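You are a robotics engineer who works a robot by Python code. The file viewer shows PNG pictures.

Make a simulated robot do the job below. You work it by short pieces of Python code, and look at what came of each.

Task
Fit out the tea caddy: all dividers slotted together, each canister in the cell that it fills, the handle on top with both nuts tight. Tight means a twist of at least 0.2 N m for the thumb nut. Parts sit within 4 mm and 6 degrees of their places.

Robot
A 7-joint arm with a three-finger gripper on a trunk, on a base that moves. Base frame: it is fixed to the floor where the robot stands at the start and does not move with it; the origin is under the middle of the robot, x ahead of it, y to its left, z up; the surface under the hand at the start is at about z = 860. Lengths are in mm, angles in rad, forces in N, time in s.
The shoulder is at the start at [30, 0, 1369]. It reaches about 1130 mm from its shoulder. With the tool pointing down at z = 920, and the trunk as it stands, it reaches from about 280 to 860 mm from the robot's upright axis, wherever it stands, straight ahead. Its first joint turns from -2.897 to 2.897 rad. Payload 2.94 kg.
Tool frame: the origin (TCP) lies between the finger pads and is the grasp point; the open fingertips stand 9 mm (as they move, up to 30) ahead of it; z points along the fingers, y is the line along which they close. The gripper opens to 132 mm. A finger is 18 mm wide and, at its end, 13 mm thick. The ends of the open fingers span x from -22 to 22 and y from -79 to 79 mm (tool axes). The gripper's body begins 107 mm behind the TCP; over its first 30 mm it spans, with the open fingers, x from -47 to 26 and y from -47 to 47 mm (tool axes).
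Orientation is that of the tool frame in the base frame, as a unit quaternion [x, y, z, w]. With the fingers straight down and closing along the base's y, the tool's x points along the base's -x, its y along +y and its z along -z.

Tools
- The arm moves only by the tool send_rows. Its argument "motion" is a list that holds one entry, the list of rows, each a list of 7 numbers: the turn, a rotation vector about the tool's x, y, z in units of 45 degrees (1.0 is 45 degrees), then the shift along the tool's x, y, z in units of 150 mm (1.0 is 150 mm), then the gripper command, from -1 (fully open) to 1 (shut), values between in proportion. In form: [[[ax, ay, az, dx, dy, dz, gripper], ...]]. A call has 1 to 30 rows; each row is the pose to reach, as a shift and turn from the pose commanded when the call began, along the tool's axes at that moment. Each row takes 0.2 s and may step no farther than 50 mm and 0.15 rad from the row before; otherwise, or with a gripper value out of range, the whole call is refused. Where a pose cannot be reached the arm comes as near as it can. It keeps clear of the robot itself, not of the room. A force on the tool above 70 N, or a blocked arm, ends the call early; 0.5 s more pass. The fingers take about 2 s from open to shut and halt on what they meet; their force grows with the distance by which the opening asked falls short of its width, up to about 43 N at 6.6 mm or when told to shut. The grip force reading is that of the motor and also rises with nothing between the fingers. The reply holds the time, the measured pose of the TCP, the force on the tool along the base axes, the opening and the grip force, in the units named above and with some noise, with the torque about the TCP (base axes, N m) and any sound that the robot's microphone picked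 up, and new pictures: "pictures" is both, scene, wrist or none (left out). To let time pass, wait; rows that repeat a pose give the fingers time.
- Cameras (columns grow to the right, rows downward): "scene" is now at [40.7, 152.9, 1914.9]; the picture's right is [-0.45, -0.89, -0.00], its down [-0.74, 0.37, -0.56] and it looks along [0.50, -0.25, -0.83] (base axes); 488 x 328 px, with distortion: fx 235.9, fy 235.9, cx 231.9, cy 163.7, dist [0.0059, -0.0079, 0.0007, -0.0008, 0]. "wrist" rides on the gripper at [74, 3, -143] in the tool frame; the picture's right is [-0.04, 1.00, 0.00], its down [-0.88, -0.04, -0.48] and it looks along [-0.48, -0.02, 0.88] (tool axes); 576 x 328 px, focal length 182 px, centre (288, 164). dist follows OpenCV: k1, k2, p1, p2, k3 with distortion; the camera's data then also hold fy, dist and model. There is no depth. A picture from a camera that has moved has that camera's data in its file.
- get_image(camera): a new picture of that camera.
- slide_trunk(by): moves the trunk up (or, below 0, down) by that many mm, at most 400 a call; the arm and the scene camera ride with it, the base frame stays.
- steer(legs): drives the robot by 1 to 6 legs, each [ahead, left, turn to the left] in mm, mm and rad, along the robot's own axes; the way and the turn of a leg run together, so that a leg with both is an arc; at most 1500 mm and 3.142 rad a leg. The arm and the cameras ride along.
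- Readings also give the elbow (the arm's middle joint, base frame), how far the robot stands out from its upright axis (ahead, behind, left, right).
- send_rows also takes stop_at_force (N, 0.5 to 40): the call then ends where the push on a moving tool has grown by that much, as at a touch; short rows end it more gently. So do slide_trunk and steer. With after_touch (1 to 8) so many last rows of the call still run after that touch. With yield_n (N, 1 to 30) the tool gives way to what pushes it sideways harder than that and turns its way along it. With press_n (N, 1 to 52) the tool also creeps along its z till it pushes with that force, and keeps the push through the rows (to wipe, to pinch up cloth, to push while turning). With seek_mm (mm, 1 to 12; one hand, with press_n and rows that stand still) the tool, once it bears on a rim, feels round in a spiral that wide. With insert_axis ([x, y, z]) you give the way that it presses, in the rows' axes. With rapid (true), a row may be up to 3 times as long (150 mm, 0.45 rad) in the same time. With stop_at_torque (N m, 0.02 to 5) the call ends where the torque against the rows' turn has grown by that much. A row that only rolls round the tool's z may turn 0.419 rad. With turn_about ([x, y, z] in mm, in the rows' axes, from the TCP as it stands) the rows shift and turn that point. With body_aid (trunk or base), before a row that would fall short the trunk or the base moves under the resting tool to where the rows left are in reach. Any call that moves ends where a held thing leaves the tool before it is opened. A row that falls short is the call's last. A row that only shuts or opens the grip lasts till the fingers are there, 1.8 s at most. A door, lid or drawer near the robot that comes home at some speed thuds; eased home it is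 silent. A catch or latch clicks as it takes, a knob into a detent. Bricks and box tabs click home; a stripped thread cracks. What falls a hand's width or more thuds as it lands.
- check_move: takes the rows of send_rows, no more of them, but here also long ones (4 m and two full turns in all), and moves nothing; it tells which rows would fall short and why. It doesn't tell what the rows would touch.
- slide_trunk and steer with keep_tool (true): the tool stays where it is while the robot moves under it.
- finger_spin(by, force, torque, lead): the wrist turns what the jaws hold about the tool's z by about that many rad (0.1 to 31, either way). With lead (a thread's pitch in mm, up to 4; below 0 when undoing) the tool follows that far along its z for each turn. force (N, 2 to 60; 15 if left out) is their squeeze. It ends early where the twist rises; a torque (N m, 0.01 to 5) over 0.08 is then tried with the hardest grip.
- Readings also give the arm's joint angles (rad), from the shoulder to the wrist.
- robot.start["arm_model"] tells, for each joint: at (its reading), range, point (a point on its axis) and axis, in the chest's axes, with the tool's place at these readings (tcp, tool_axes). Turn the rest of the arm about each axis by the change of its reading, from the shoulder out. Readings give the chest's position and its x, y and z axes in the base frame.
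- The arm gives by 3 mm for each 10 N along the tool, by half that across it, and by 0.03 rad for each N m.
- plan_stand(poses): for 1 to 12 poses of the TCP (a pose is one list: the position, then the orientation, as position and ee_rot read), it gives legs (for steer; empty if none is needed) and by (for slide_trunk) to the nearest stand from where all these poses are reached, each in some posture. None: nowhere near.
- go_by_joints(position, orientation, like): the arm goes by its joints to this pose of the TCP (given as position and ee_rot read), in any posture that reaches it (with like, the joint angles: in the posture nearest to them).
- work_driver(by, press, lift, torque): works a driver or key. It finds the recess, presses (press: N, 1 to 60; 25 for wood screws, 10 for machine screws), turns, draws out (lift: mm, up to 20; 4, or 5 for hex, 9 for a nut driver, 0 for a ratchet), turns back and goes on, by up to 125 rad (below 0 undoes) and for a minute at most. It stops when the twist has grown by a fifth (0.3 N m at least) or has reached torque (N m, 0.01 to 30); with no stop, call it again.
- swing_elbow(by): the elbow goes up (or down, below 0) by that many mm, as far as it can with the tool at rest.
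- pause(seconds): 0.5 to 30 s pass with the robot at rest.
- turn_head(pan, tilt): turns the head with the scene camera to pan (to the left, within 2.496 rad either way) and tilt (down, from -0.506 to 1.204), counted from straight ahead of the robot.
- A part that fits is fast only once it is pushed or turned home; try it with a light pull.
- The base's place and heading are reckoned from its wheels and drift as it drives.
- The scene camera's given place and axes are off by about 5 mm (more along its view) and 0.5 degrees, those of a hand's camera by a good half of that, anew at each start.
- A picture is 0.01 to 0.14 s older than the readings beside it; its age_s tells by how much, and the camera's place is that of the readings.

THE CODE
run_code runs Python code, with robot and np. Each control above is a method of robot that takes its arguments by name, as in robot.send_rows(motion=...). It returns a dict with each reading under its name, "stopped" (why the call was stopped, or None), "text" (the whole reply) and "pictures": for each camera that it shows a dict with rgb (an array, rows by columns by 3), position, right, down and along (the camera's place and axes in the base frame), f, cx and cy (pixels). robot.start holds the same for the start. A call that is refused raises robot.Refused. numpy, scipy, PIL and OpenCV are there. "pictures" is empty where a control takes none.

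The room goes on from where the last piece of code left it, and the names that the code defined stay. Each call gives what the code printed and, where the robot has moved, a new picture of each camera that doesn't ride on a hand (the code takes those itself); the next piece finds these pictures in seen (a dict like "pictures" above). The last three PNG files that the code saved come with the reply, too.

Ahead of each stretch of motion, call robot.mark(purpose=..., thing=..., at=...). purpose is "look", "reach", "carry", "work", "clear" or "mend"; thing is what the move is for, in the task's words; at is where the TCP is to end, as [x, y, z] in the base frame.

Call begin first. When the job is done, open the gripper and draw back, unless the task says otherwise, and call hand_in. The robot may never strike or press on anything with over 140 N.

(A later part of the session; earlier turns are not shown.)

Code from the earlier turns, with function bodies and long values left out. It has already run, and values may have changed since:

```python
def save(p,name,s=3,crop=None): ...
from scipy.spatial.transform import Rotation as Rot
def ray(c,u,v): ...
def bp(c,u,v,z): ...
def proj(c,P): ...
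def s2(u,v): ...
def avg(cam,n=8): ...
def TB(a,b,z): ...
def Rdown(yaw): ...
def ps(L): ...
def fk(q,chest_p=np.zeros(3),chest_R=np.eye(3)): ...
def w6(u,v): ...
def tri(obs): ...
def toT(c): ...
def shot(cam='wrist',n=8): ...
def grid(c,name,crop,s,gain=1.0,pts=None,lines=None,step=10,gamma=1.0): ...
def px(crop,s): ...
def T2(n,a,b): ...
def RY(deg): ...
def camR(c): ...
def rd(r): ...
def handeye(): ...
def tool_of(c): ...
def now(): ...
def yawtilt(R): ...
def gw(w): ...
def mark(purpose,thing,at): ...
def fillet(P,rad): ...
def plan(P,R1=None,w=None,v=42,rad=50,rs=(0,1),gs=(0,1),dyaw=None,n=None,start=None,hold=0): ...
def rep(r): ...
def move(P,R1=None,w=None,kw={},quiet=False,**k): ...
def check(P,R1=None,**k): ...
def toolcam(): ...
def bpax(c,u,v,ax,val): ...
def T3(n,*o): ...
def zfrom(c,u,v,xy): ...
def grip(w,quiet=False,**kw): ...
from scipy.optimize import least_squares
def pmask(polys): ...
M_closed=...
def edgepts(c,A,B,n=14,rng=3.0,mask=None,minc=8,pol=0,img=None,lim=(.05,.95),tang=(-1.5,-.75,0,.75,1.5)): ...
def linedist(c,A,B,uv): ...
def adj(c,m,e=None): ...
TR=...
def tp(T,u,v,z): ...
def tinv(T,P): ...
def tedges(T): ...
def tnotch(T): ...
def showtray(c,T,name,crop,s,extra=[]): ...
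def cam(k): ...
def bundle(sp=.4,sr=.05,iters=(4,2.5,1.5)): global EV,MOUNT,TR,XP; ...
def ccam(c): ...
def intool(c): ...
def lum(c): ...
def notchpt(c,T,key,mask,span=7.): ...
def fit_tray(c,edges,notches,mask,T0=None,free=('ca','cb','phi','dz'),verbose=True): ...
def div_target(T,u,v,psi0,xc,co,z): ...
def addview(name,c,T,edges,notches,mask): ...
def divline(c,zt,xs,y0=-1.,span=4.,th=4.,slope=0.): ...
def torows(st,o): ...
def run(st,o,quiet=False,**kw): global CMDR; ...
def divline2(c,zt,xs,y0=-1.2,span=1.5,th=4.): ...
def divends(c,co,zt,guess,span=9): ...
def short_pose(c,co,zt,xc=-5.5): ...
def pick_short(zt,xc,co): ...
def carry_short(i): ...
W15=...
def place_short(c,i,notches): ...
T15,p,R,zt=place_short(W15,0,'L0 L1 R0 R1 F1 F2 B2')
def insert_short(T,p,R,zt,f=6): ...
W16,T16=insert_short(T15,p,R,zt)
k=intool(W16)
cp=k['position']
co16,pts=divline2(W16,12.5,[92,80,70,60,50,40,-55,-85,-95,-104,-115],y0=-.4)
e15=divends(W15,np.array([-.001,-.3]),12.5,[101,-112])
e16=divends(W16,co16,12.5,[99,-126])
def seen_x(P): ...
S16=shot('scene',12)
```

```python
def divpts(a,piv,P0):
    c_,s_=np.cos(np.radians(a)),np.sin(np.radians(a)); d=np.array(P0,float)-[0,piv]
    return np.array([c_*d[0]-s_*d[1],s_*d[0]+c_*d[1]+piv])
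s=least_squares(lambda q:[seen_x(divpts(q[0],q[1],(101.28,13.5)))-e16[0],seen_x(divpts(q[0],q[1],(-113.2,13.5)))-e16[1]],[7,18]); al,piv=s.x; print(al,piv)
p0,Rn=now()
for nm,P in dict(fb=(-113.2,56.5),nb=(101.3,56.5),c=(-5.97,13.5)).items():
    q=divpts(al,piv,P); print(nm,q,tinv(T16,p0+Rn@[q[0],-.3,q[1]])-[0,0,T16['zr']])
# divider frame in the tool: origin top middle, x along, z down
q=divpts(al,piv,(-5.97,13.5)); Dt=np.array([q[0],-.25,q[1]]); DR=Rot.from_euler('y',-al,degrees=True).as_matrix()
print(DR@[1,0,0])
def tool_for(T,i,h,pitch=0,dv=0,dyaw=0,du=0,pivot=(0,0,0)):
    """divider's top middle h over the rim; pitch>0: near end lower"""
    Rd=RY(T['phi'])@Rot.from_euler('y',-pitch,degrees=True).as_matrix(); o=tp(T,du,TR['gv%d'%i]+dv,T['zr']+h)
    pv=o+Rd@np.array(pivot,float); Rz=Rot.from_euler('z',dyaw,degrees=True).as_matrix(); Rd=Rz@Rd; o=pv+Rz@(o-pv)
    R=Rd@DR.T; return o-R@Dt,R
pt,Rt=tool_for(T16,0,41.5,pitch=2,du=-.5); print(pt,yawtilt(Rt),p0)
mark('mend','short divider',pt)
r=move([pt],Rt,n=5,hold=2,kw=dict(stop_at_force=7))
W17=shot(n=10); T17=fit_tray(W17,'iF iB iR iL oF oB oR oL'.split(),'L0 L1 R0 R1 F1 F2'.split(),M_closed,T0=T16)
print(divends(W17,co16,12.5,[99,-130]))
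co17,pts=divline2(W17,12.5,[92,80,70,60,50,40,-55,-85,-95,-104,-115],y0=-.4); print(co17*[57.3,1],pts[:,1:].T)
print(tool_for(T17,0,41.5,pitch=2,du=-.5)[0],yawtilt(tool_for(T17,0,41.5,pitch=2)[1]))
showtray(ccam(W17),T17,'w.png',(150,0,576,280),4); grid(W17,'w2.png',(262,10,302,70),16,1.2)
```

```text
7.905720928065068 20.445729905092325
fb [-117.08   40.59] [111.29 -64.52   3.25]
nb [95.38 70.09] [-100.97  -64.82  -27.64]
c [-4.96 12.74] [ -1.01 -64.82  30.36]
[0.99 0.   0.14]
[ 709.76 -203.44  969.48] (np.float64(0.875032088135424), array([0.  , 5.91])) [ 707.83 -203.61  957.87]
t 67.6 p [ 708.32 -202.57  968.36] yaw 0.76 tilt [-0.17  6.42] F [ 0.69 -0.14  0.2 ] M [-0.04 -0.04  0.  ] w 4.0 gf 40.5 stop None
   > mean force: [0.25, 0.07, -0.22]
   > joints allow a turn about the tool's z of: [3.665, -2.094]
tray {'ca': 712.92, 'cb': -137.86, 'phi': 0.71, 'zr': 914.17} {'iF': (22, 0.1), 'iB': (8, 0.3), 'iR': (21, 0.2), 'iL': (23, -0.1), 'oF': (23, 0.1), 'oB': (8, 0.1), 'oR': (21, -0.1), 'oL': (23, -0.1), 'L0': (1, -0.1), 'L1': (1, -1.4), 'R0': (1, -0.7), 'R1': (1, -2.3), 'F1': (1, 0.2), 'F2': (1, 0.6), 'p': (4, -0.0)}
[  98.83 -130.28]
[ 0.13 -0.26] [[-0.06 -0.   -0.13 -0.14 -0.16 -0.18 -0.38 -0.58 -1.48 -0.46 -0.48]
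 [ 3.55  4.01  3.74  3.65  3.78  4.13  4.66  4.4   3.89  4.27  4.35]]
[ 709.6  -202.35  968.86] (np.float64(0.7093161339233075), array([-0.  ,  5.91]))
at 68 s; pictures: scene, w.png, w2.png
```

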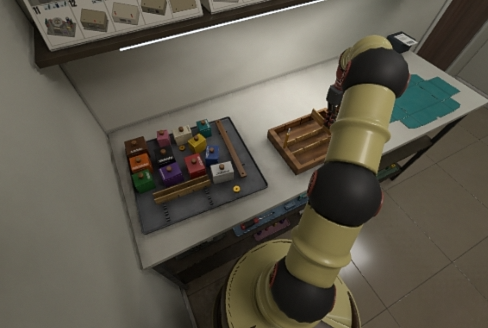

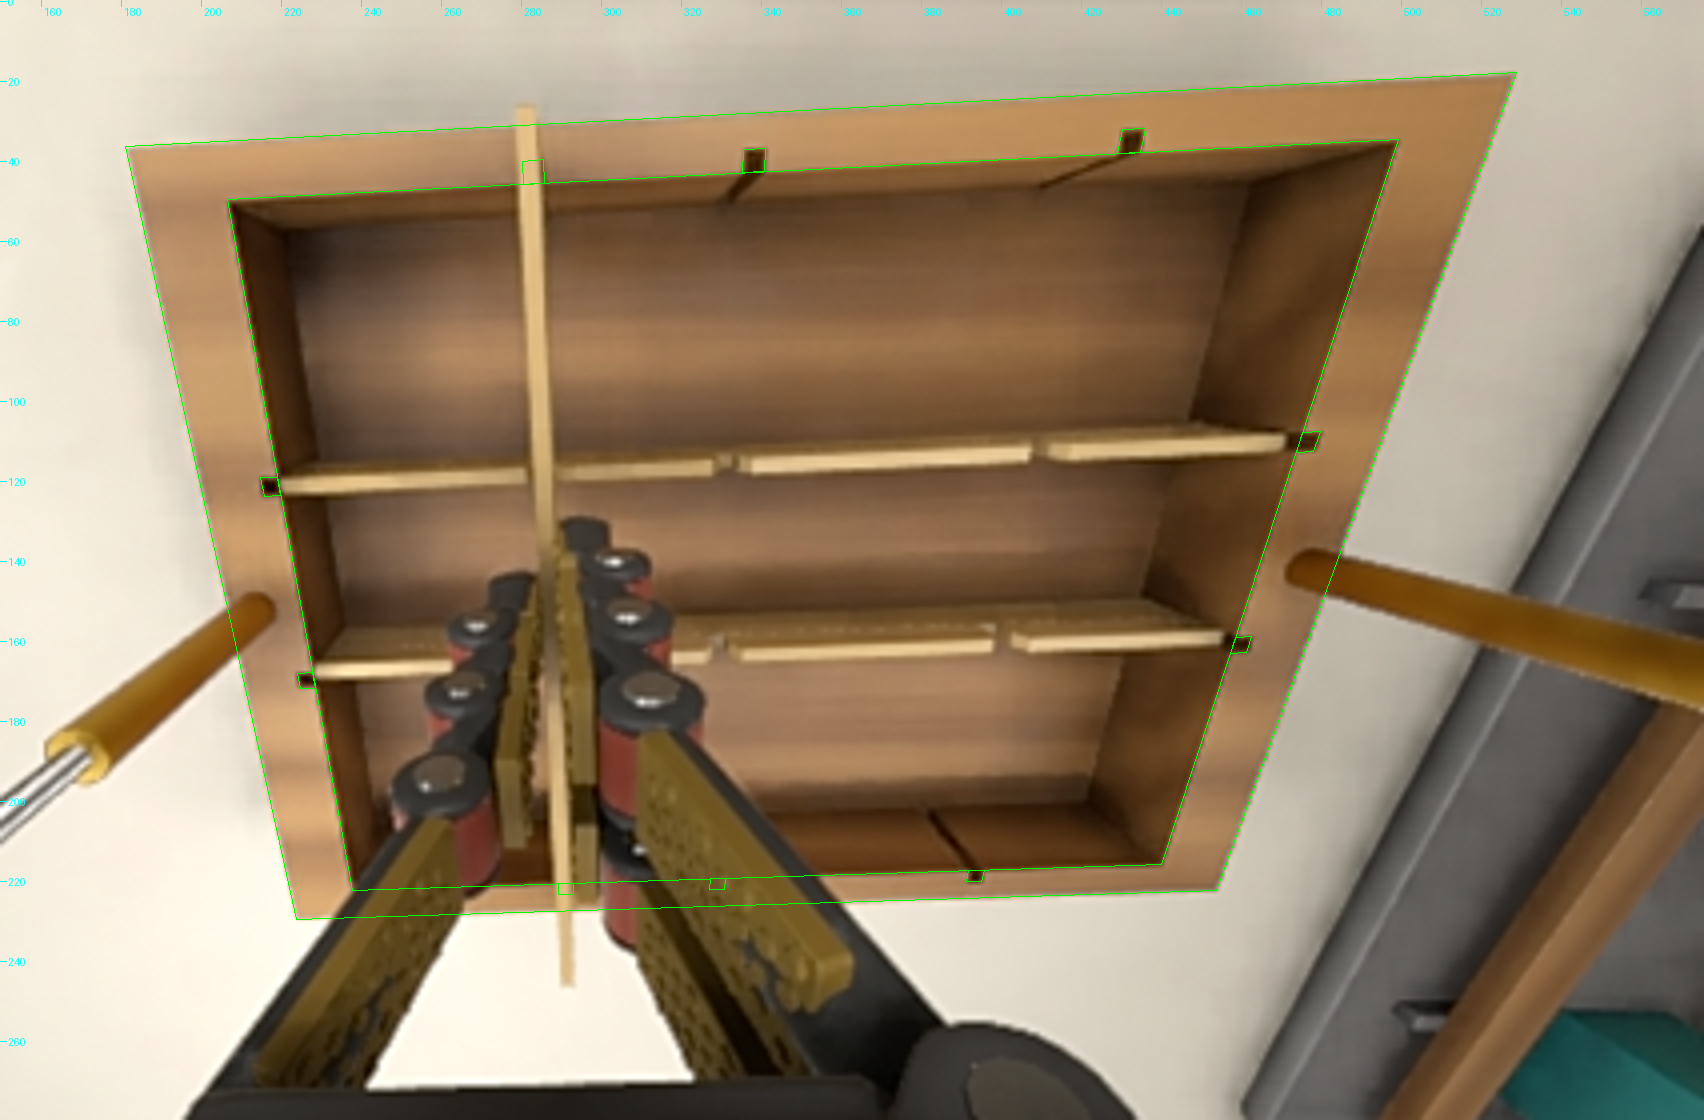

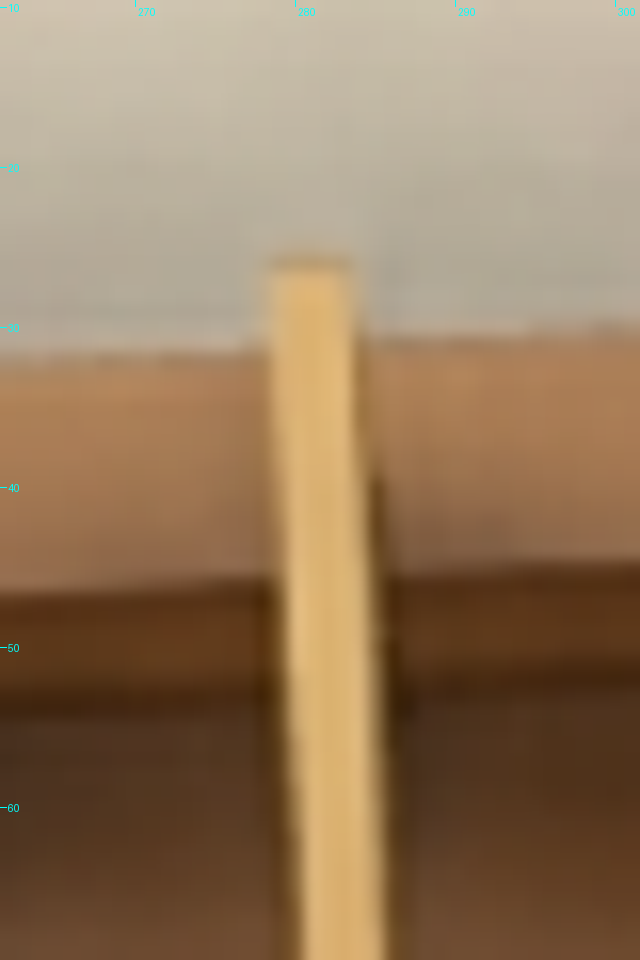

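```python
seq=[(40.7,0),(40.0,.16),(39.5,.32),(39.2,.16),(38.9,0),(38.6,-.16),(38.3,-.32),(38,-.16),(37.5,0),(36.8,0),(36.8,0),(36.8,0)]
o=[(*tool_for(T17,0,h,pitch=2,du=-.8,dyaw=y,pivot=(107,0,43)),1.0) for h,y in seq]
r=run(now(),o,stop_at_force=5)
W18=shot(n=6); print(divends(W18,co16,12.5,[99,-130]))
T18=fit_tray(W18,'iF iB iR iL oF oB oR oL'.split(),'L0 L1 R0 R1 F1 F2'.split(),M_closed,T0=T17); print(tinv(T18,now()[0])-[0,0,T18['zr']])
```

```text
t 70.2 p [ 710.87 -203.97  966.59] yaw 0.88 tilt [0.01 6.  ] F [ 0.63 -1.14  0.2 ] M [-0.   -0.01 -0.01] w 4.0 gf 40.1 stop None
   > mean force: [0.1, 0.27, -0.06]
   > joints allow a turn about the tool's z of: [3.665, -2.094]
[  98.85 -130.15]
tray {'ca': 714.4, 'cb': -139.59, 'phi': 0.88, 'zr': 915.88} {'iF': (22, 0.1), 'iB': (9, 0.2), 'iR': (21, 0.1), 'iL': (23, -0.1), 'oF': (23, 0.0), 'oB': (8, 0.2), 'oR': (21, -0.1), 'oL': (23, -0.1), 'L0': (1, -0.5), 'L1': (1, -0.9), 'R0': (1, 0.3), 'R1': (1, -3.2), 'F1': (1, -0.1), 'F2': (1, 0.5), 'p': (4, 0.1)}
[ -4.52 -64.32  50.71]
at 70 s; pictures: scene
```

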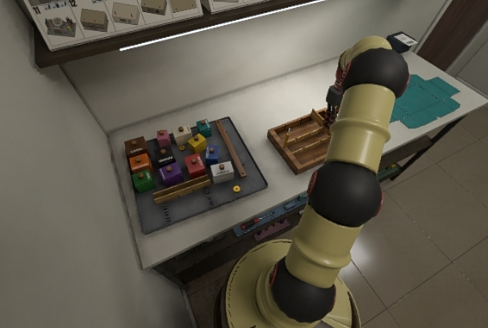

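```python
mark('carry','short divider',tool_for(T18,0,4)[0])
seq=[(35.5,1.4),(33.5,.7),(31,0),(27,0),(22,0),(17,0),(12,0),(8,0),(4.5,0),(2,0),(0,0)]
o=[(*tool_for(T18,0,h,pitch=pp,du=-.3),1.0) for h,pp in seq]
r=run(now(),o,stop_at_force=5)
W19=shot(n=8); print(divends(W19,co16,12.5,[99,-130]))
T19=fit_tray(W19,'iF iB iR iL oF oB oR oL'.split(),'L0 L1 R0 R1 F1 F2'.split(),M_closed,T0=T18); p0,Rn=now(); print(tinv(T19,p0+Rn@Dt)-[0,0,T19['zr']])
showtray(ccam(W19),T19,'w.png',(130,0,576,290),4)
```

```text
t 73.0 p [ 711.7  -203.03  933.95] yaw 0.86 tilt [0.07 7.48] F [-0.72 -0.35  0.  ] M [ 0.02 -0.03 -0.03] w 4.0 gf 40.1 stop stopped in row 11: the force on the tool changed by as much as was asked; the commanded pose now lies on the row's line, as far along as the tool got
   > joints allow a turn about the tool's z of: [3.665, -2.094]
   > stopped in row 11: the force on the tool changed by as much as was asked; the commanded pose now lies on the row's line, as far along as the tool got
[  99.02 -133.29]
tray {'ca': 713.86, 'cb': -138.29, 'phi': 0.88, 'zr': 915.73} {'iF': (22, 0.1), 'iB': (8, 0.4), 'iR': (21, 0.2), 'iL': (23, -0.1), 'oF': (18, 0.2), 'oB': (8, 0.2), 'oR': (22, -0.1), 'oL': (21, -0.2), 'L0': (1, -0.0), 'L1': (1, -0.6), 'R0': (1, -0.6), 'R1': (1, -2.4), 'F1': (1, 1.1), 'F2': (1, 3.4), 'p': (4, -0.0)}
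[  0.11 -64.97   4.93]
at 73 s; pictures: scene, w.png
```

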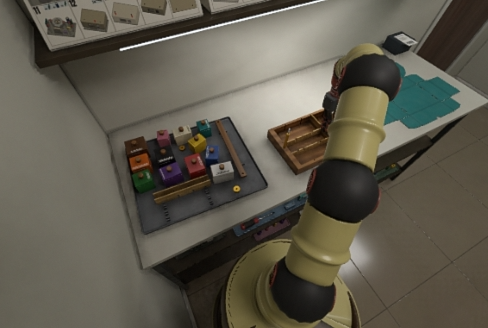

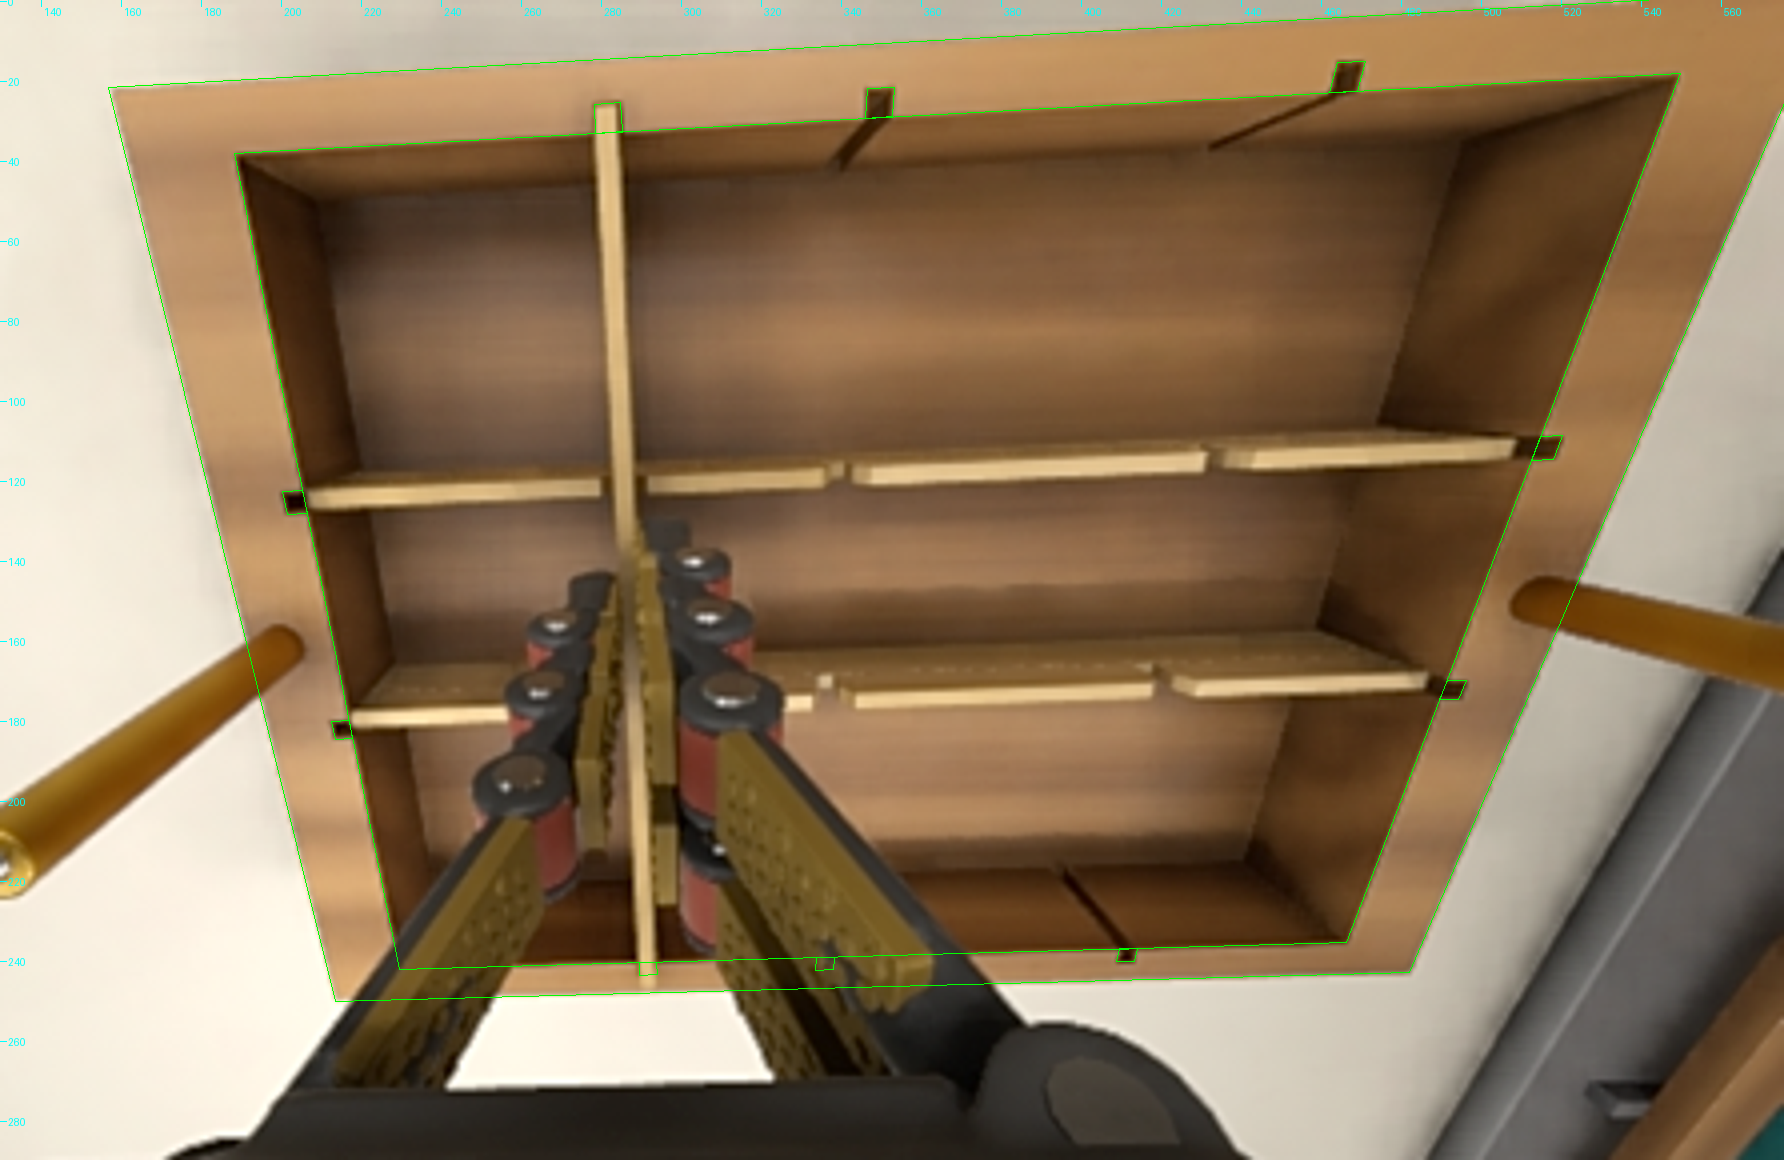

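```python
p0,_=now()
mark('clear','short divider',[p0[0],p0[1],1000])
r=grip(11,quiet=True)
mark('reach','second short divider',[708.7,458,925])
r=move([[p0[0],p0[1],1075],[700,60,1090],[708.7,458,1035],[708.7,458,956]],RY(87.4),rad=65,rs=(.1,.8),hold=2)
W20=shot(n=10)
co,pts=divline(W20,44,[90,75,60,45,30,-85,-100]); print(co*[57.3,1],pts.T)
zt,xc=short_pose(W20,co,44)
grid(W20,'w.png',(0,0,576,328),3,1.4,step=50)
```

```text
t 79.7 p [707.64 459.24 956.82] yaw 87.41 tilt [-0.23 -0.03] F [ 0.05 -0.08 -0.8 ] M [-0.   -0.01  0.  ] w 10.8 gf 0.0 stop None
   > mean force: [0.06, 0.03, -0.07]
   > joints allow a turn about the tool's z of: [4.189, -1.745]
[ 0.09 -0.49] [[  90.     75.     60.     45.     30.    -85.   -100.  ]
 [  -0.36   -0.4    -0.37   -0.34   -0.56   -0.58   -0.69]
 [   4.29    4.2     4.38    4.51    4.41    4.36    4.12]
 [ 125.78  144.83  118.33  102.89   97.85   70.67   46.33]]
ends [ 102.68 -113.01] -> zt 43.0 xc -4.72
at 80 s; pictures: scene, w.png
```

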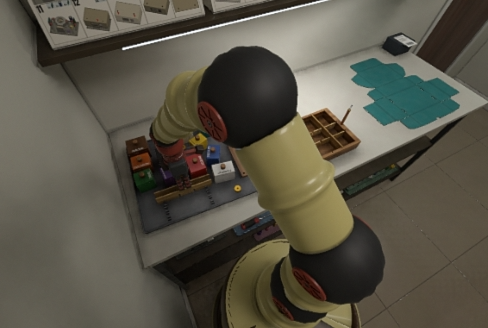

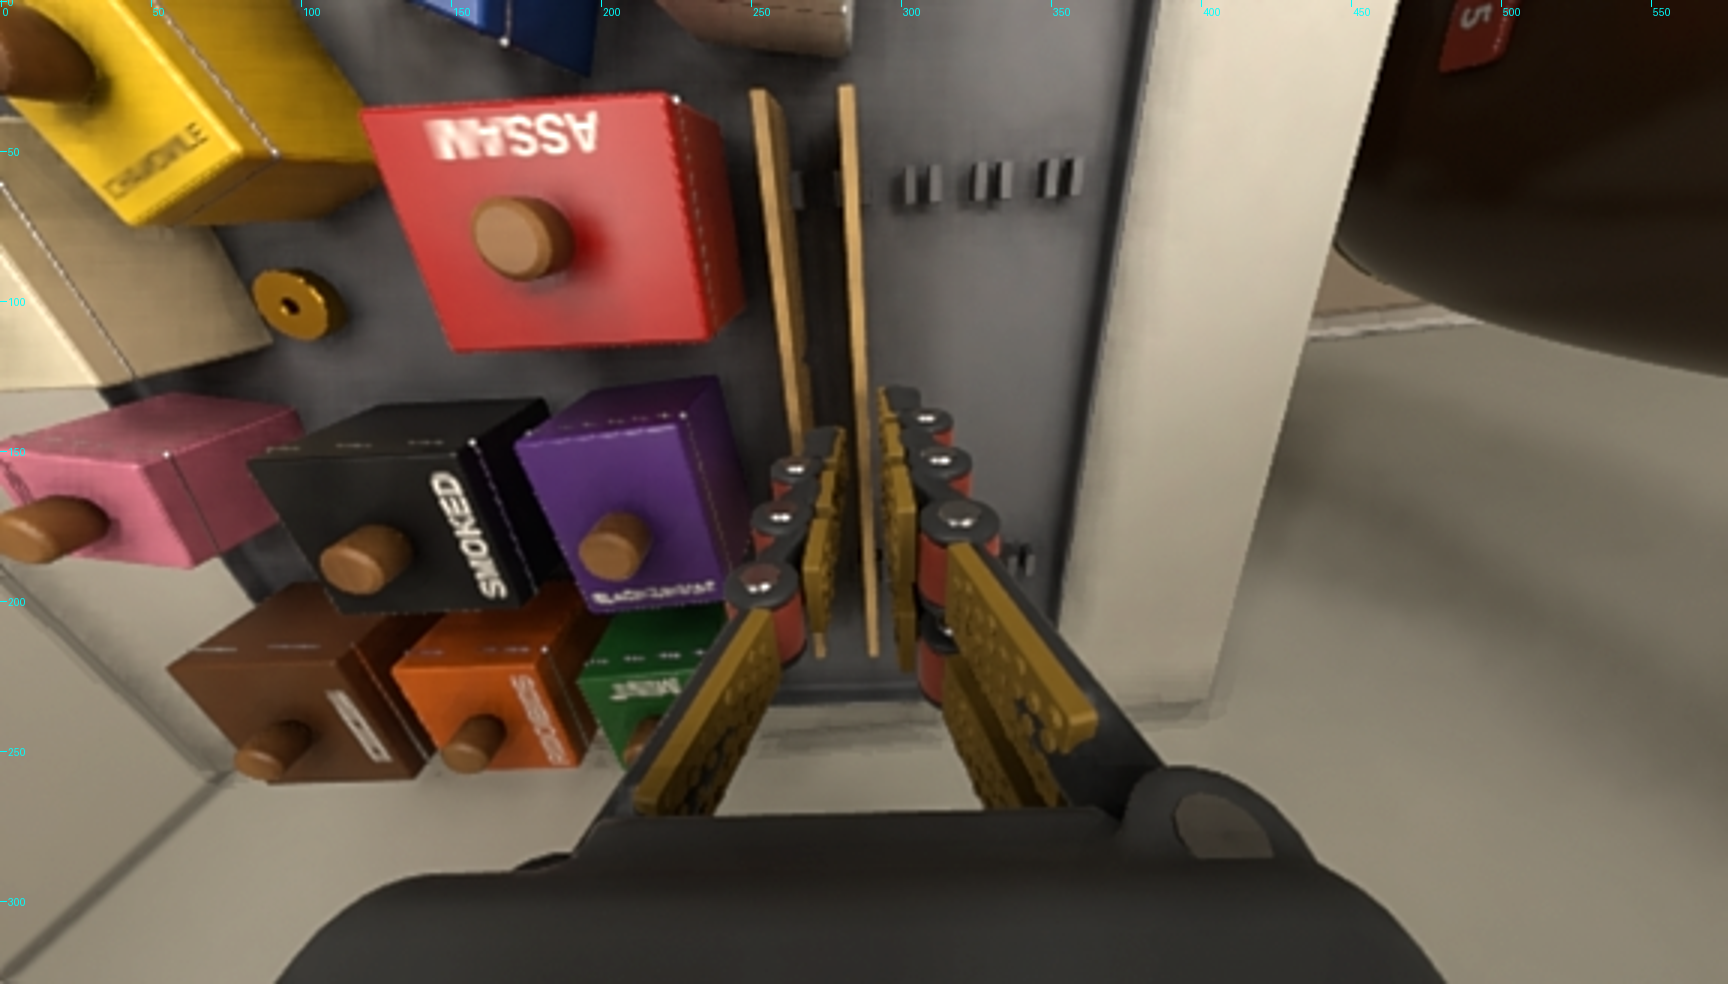

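```python
if pick_short(zt,xc,co):
    carry_short(1)
    W21=shot(n=12)
    T21,p,R,zt=place_short(W21,1,'L0 L1 R0 R1 F2 B2')
    showtray(ccam(W21),T21,'w.png',(90,0,516,280),4)
```

```text
t 81.4 p [708.06 456.81 925.01] yaw 87.42 tilt [0.13 0.38] F [ 0.47 -0.17 -0.3 ] M [0.01 0.01 0.02] w 10.8 gf 0.0 stop None
   > joints allow a turn about the tool's z of: [4.189, -1.745]
t 82.6 p [707.8  456.36 924.75] yaw 87.39 tilt [0.07 0.43] F [-0.36  0.36  0.1 ] M [ 0.02 -0.03 -0.03] w 3.8 gf 40.4 stop None
   > mean force: [-0.09, -0.14, -0.25]
   > joints allow a turn about the tool's z of: [4.189, -1.745]
t 88.2 p [ 710.43 -148.48  982.43] yaw 0.83 tilt [-0.38  0.03] F [-0.22 -0.39 -0.5 ] M [-0.03  0.01 -0.02] w 3.8 gf 40.3 stop None
   > mean force: [-0.2, 0.0, -0.37]
   > joints allow a turn about the tool's z of: [3.665, -2.094]
tray {'ca': 713.81, 'cb': -138.17, 'phi': 0.95, 'zr': 915.08} {'iF': (22, 0.2), 'iB': (8, 0.0), 'iR': (24, 0.2), 'iL': (22, 0.0), 'oF': (22, -0.1), 'oB': (8, 0.0), 'oR': (23, 0.1), 'oL': (23, -0.1), 'L0': (1, -0.5), 'L1': (1, -0.8), 'R0': (1, 0.3), 'R1': (1, -0.3), 'F2': (1, 0.0), 'p': (4, 0.0)}
[-0.1  -0.31] [[-0.43 -0.4  -0.39 -0.47 -0.4  -0.48 -0.37 -0.28 -0.15 -0.09 -0.09]
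 [ 3.93  4.04  3.92  3.91  4.27  3.84  4.23  4.69  4.45  3.82  4.22]]
ends [ 101.11 -114.18] -> zt 11.9 xc -6.23
[ 707.77 -149.88  967.  ] 0.8519844342495767 now [ 710.43 -148.48  982.43] (np.float64(0.8281767738863673), array([-0.38,  0.03]))
at 88 s; pictures: scene, w.png
```

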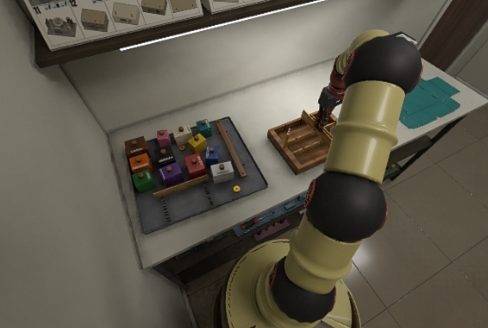

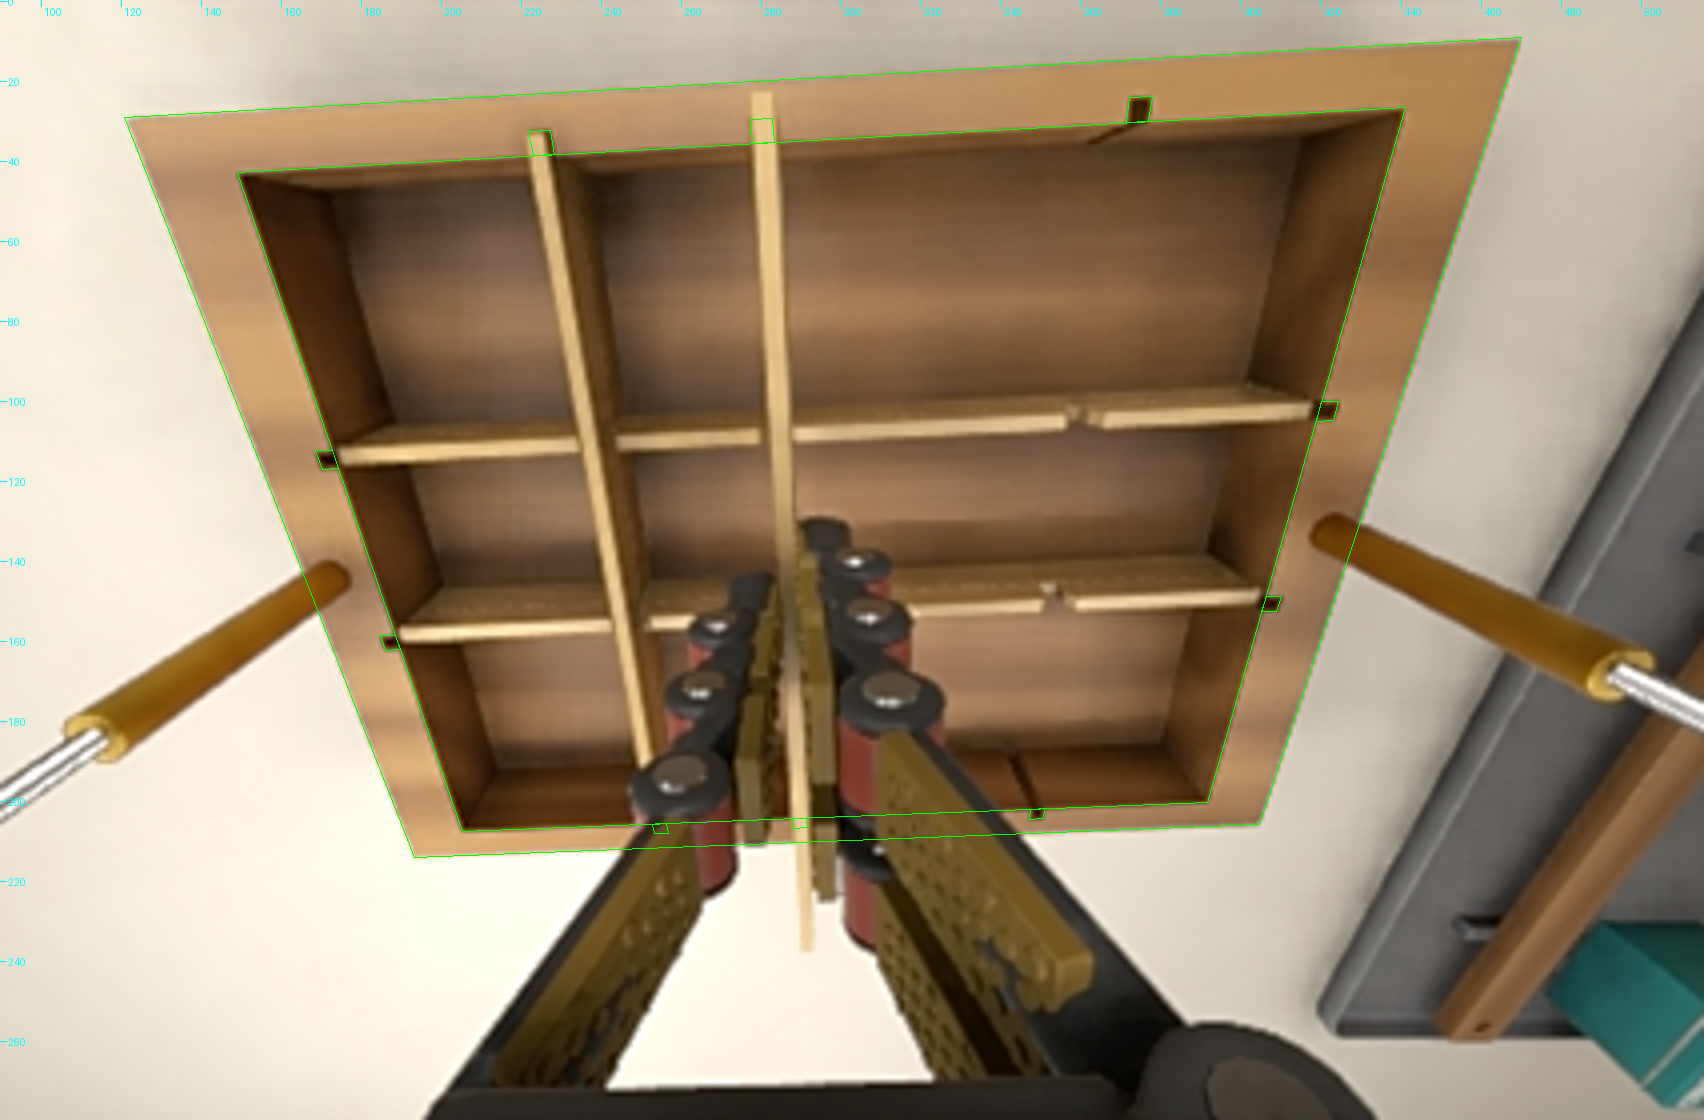

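```python
def inhand_short(c):
    global Dt,DR
    co,pts=divline2(c,12.5,[92,80,70,60,50,40,-45,-55,-85,-95,-104],y0=-.4); zt,xc=short_pose(c,co,12.5)
    Dt=np.array([xc,np.polyval(co,xc),zt]); DR=Rot.from_euler('z',np.arctan(co[0])).as_matrix(); return co
def insert2(T,i,notches):
    pt,Rt=tool_for(T,i,50,pitch=2); move([pt],Rt,n=4,hold=1,quiet=True)
    c=shot(n=8); T=fit_tray(c,'iF iB iR iL oF oB oR oL'.split(),notches.split(),M_closed,T0=T); pt,Rt=tool_for(T,i,50,pitch=2); print('left to correct',pt-now()[0],yawtilt(Rt)[0]-yawtilt(now()[1])[0])
    seq=[(48.5,2,0,0),(47.3,2,.7,0),(46.6,2,0,0),(46,2,-.7,0),(45,2,0,0),(43,2,0,0),(41,2,0,0),(40,2,0,.16),(39.5,2,0,.3),(39.1,2,0,.1),(38.7,2,0,-.15),(38.3,2,0,-.3),(37.6,2,0,-.1),(36,1.5,0,0),(33.5,.7,0,0),(30,0,0,0),(25,0,0,0),(20,0,0,0),(15,0,0,0),(10,0,0,0),(6,0,0,0),(3,0,0,0),(0,0,0,0)]
    o=[(*tool_for(T,i,h,pitch=pp,dv=dv,dyaw=y,du=-.3,pivot=(107,0,43)),1.0) for h,pp,dv,y in seq]
    r=run(now(),o,stop_at_force=4)
    c=shot(n=8); T=fit_tray(c,'iF iB iR iL oF oB oR oL'.split(),notches.split(),M_closed,T0=T); p0,Rn=now(); q=tinv(T,p0+Rn@Dt)-[0,0,T['zr']]; print('divider top',q,divends(c,co,12.5,[101,-114]))
    return c,T,q
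co=inhand_short(W21)
W22,T22,q=insert2(T21,1,'L0 L1 R0 R1 F2 B2')
showtray(ccam(W22),T22,'w.png',(60,0,516,290),4)
```

```text
ends [ 101.11 -114.18] -> zt 11.9 xc -6.23
tray {'ca': 712.35, 'cb': -139.13, 'phi': 0.87, 'zr': 915.39} {'iF': (22, 0.3), 'iB': (8, -0.1), 'iR': (24, 0.1), 'iL': (22, -0.1), 'oF': (22, -0.2), 'oB': (8, 0.1), 'oR': (23, -0.0), 'oL': (23, -0.0), 'L0': (1, 0.5), 'L1': (1, -1.1), 'R0': (1, 0.7), 'R1': (1, -0.5), 'F2': (1, 1.8), 'p': (4, -0.1)}
left to correct [ 0.09 -0.33  0.87] 0.015903561908562347
t 94.3 p [ 707.33 -149.55  934.21] yaw 0.81 tilt [ 0.24 -0.24] F [ 0.25 -0.56  0.6 ] M [ 0.03 -0.01  0.  ] w 3.8 gf 40.7 stop stopped in row 23: the force on the tool changed by as much as was asked; the commanded pose now lies on the row's line, as far along as the tool got
   > joints allow a turn about the tool's z of: [3.665, -2.094]
   > stopped in row 23: the force on the tool changed by as much as was asked; the commanded pose now lies on the row's line, as far along as the tool got
tray {'ca': 713.84, 'cb': -137.99, 'phi': 0.87, 'zr': 915.56} {'iF': (23, 0.2), 'iB': (5, 0.1), 'iR': (22, 0.3), 'iL': (23, -0.1), 'oF': (15, 0.1), 'oB': (7, 0.3), 'oR': (23, -0.1), 'oL': (23, -0.2), 'L0': (1, -0.0), 'L1': (1, -0.8), 'R0': (1, -0.8), 'R1': (1, -0.9), 'F2': (1, 3.0), 'p': (4, 0.1)}
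divider top [ -0.4  -11.82   6.75] [ 101.1  -115.84]
at 94 s; pictures: scene, w.png
```

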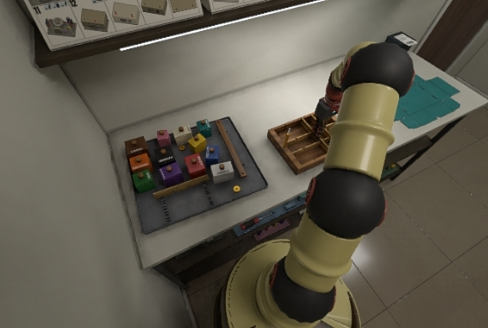

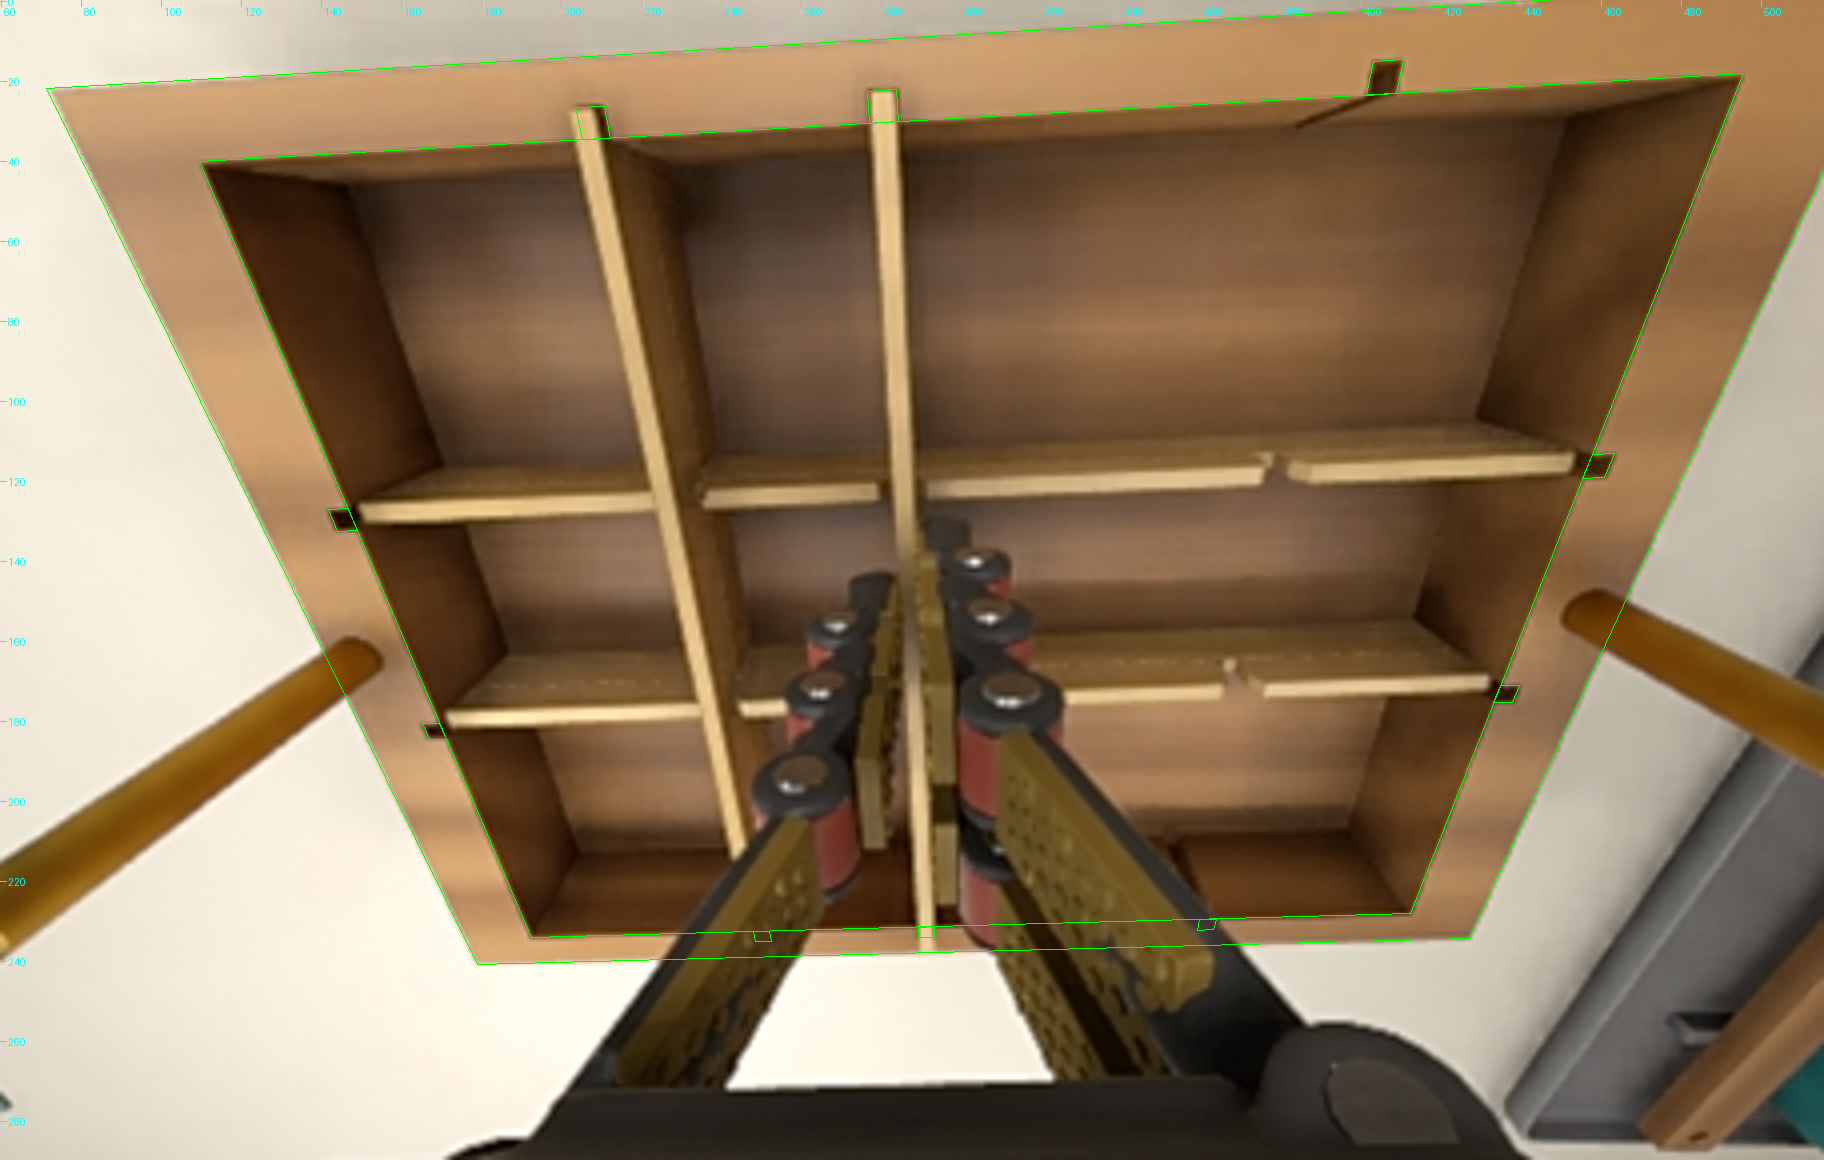

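```python
p0,_=now()
mark('clear','second short divider',[p0[0],p0[1],1000])
r=grip(9,quiet=True)
mark('reach','third short divider',[733.5,469,925])
r=move([[p0[0],p0[1],1075],[715,60,1090],[733.5,469,1045],[733.5,469,962]],RY(-92.6),rad=65,rs=(.1,.8),hold=2)
W23=shot(n=10)
co,pts=divline(W23,49,[90,75,60,45,30,-85,-100]); print(co*[57.3,1],pts.T)
zt,xc=short_pose(W23,co,49)
grid(W23,'w.png',(0,0,576,328),3,1.4,step=50)
```

```text
t 101.0 p [732.57 467.57 960.32] yaw -92.74 tilt [ 0.3  -0.09] F [-0.41  0.45 -0.1 ] M [-0.01  0.02  0.02] w 7.9 gf 0.2 stop None
   > mean force: [0.08, 0.12, -0.38]
   > joints allow a turn about the tool's z of: [1.047, -4.887]
[0.05 0.85] [[  90.     75.     60.     45.     30.    -85.   -100.  ]
 [   0.87    0.89    0.85    0.95    0.96    0.81    0.69]
 [   4.57    4.48    4.28    4.25    4.14    4.47    4.27]
 [  91.79   84.93   96.19   83.51   63.68   90.17   67.45]]
ends [ 104.07 -112.48] -> zt 47.2 xc -3.45
at 101 s; pictures: scene, w.png
```

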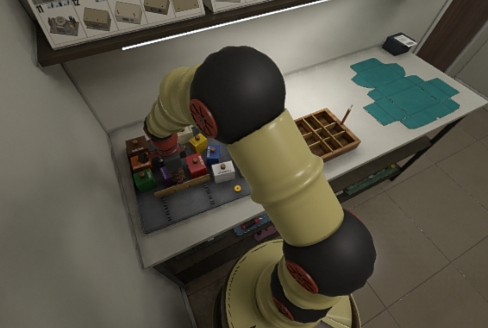

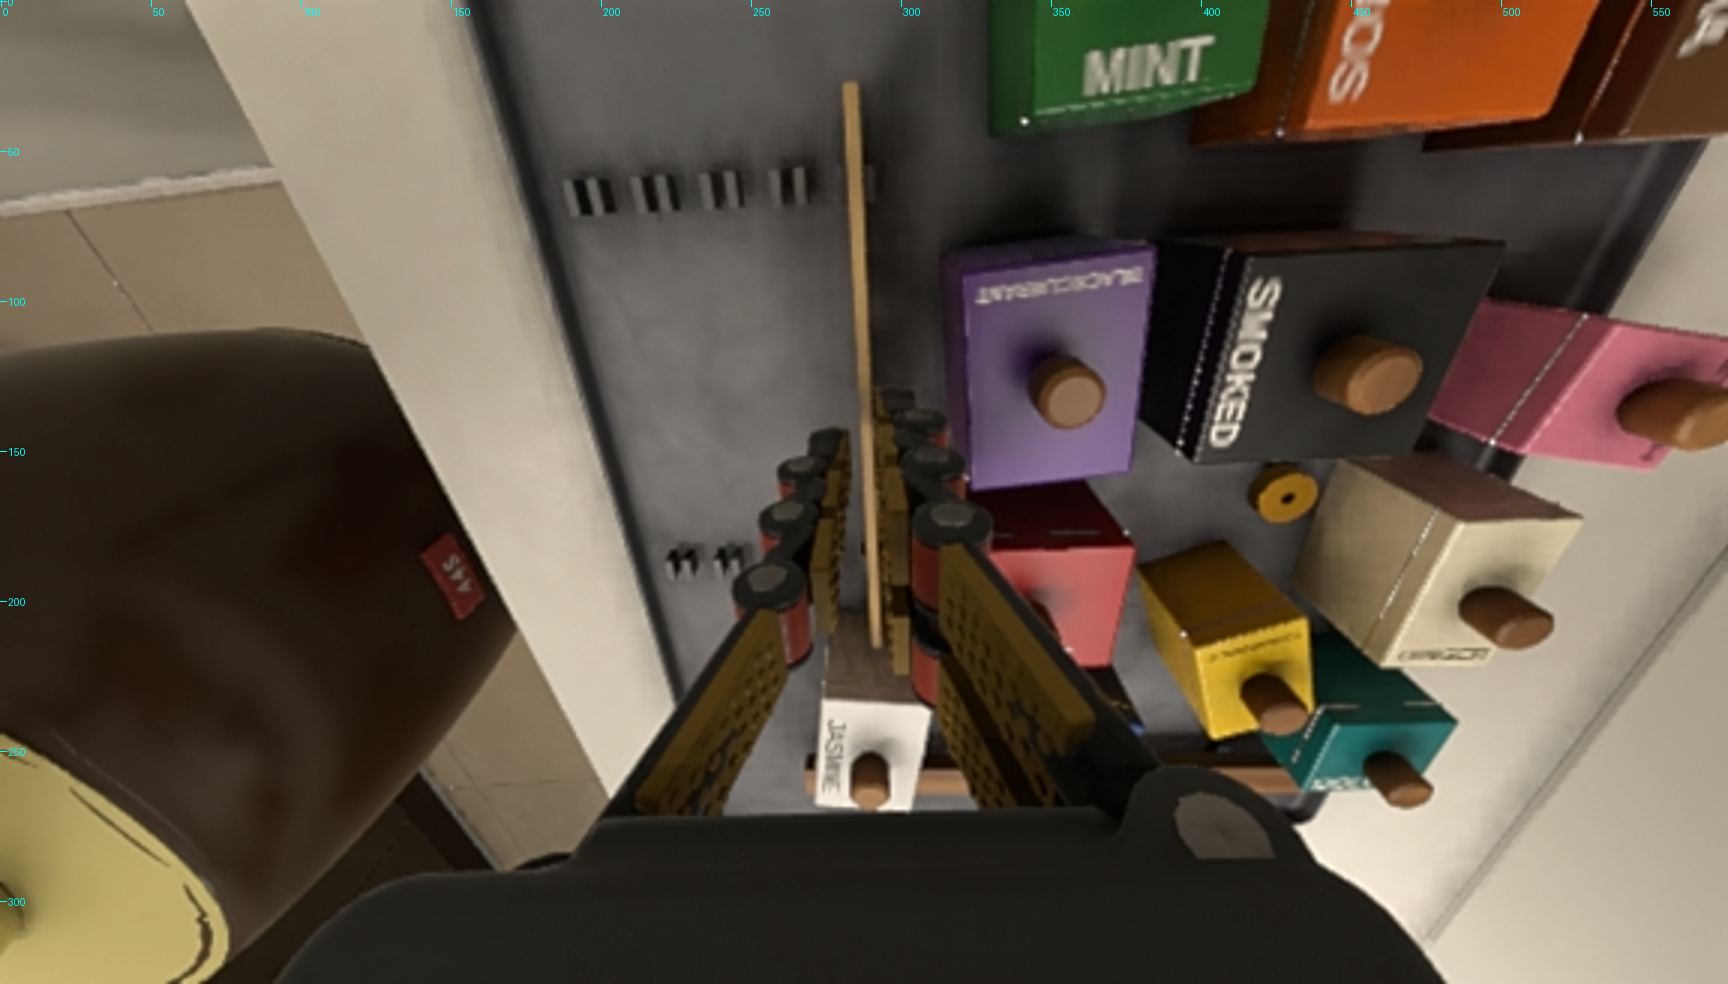

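```python
if pick_short(zt,xc,co):
    carry_short(2)
    W24=shot(n=12)
    T24,p,R,zt=place_short(W24,2,'L0 L1 R0 R1')
    showtray(ccam(W24),T24,'w.png',(0,0,456,280),4)
```

```text
t 103.0 p [734.19 470.02 926.83] yaw -92.72 tilt [ 0.19 -0.17] F [-0.39  0.22 -0.8 ] M [-0.02  0.03 -0.01] w 7.9 gf 0.0 stop None
   > joints allow a turn about the tool's z of: [1.047, -4.887]
t 104.0 p [733.9  469.23 927.31] yaw -92.69 tilt [0.05 0.38] F [-0.06 -0.28 -0.5 ] M [ 0.03 -0.01  0.01] w 4.0 gf 40.3 stop None
   > mean force: [-0.11, -0.15, -0.38]
   > joints allow a turn about the tool's z of: [1.047, -4.887]
t 109.7 p [707.46 -60.47 979.36] yaw 1.00 tilt [ 0.5 -0.1] F [ 0.53  0.11 -0.4 ] M [ 0.01 -0.    0.02] w 4.0 gf 40.6 stop None
   > mean force: [-0.09, 0.1, -0.44]
   > joints allow a turn about the tool's z of: [3.665, -2.269]
tray {'ca': 713.15, 'cb': -137.96, 'phi': 0.87, 'zr': 915.01} {'iF': (22, 0.2), 'iB': (11, 0.1), 'iR': (22, 0.2), 'iL': (20, -0.0), 'oF': (22, -0.1), 'oB': (10, 0.2), 'oR': (23, 0.0), 'oL': (19, -0.1), 'L0': (1, -0.4), 'L1': (1, -1.1), 'R0': (1, 0.8), 'R1': (1, -1.3), 'p': (4, 0.0)}
[-0.05 -0.29] [[-0.33 -0.36 -0.33 -0.36 -0.34 -0.32 -0.33 -0.22  0.65 -0.05 -0.27]
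 [ 4.09  3.97  3.93  3.84  4.14  3.85  4.02  4.57  5.01  3.59  3.65]]
ends [ 100.5  -112.26] -> zt 13.8 xc -6.54
[705.44 -60.97 967.  ] 0.8226697843335763 now [707.46 -60.47 979.36] (np.float64(1.0025377315740647), array([ 0.5, -0.1]))
at 110 s; pictures: scene, w.png
```

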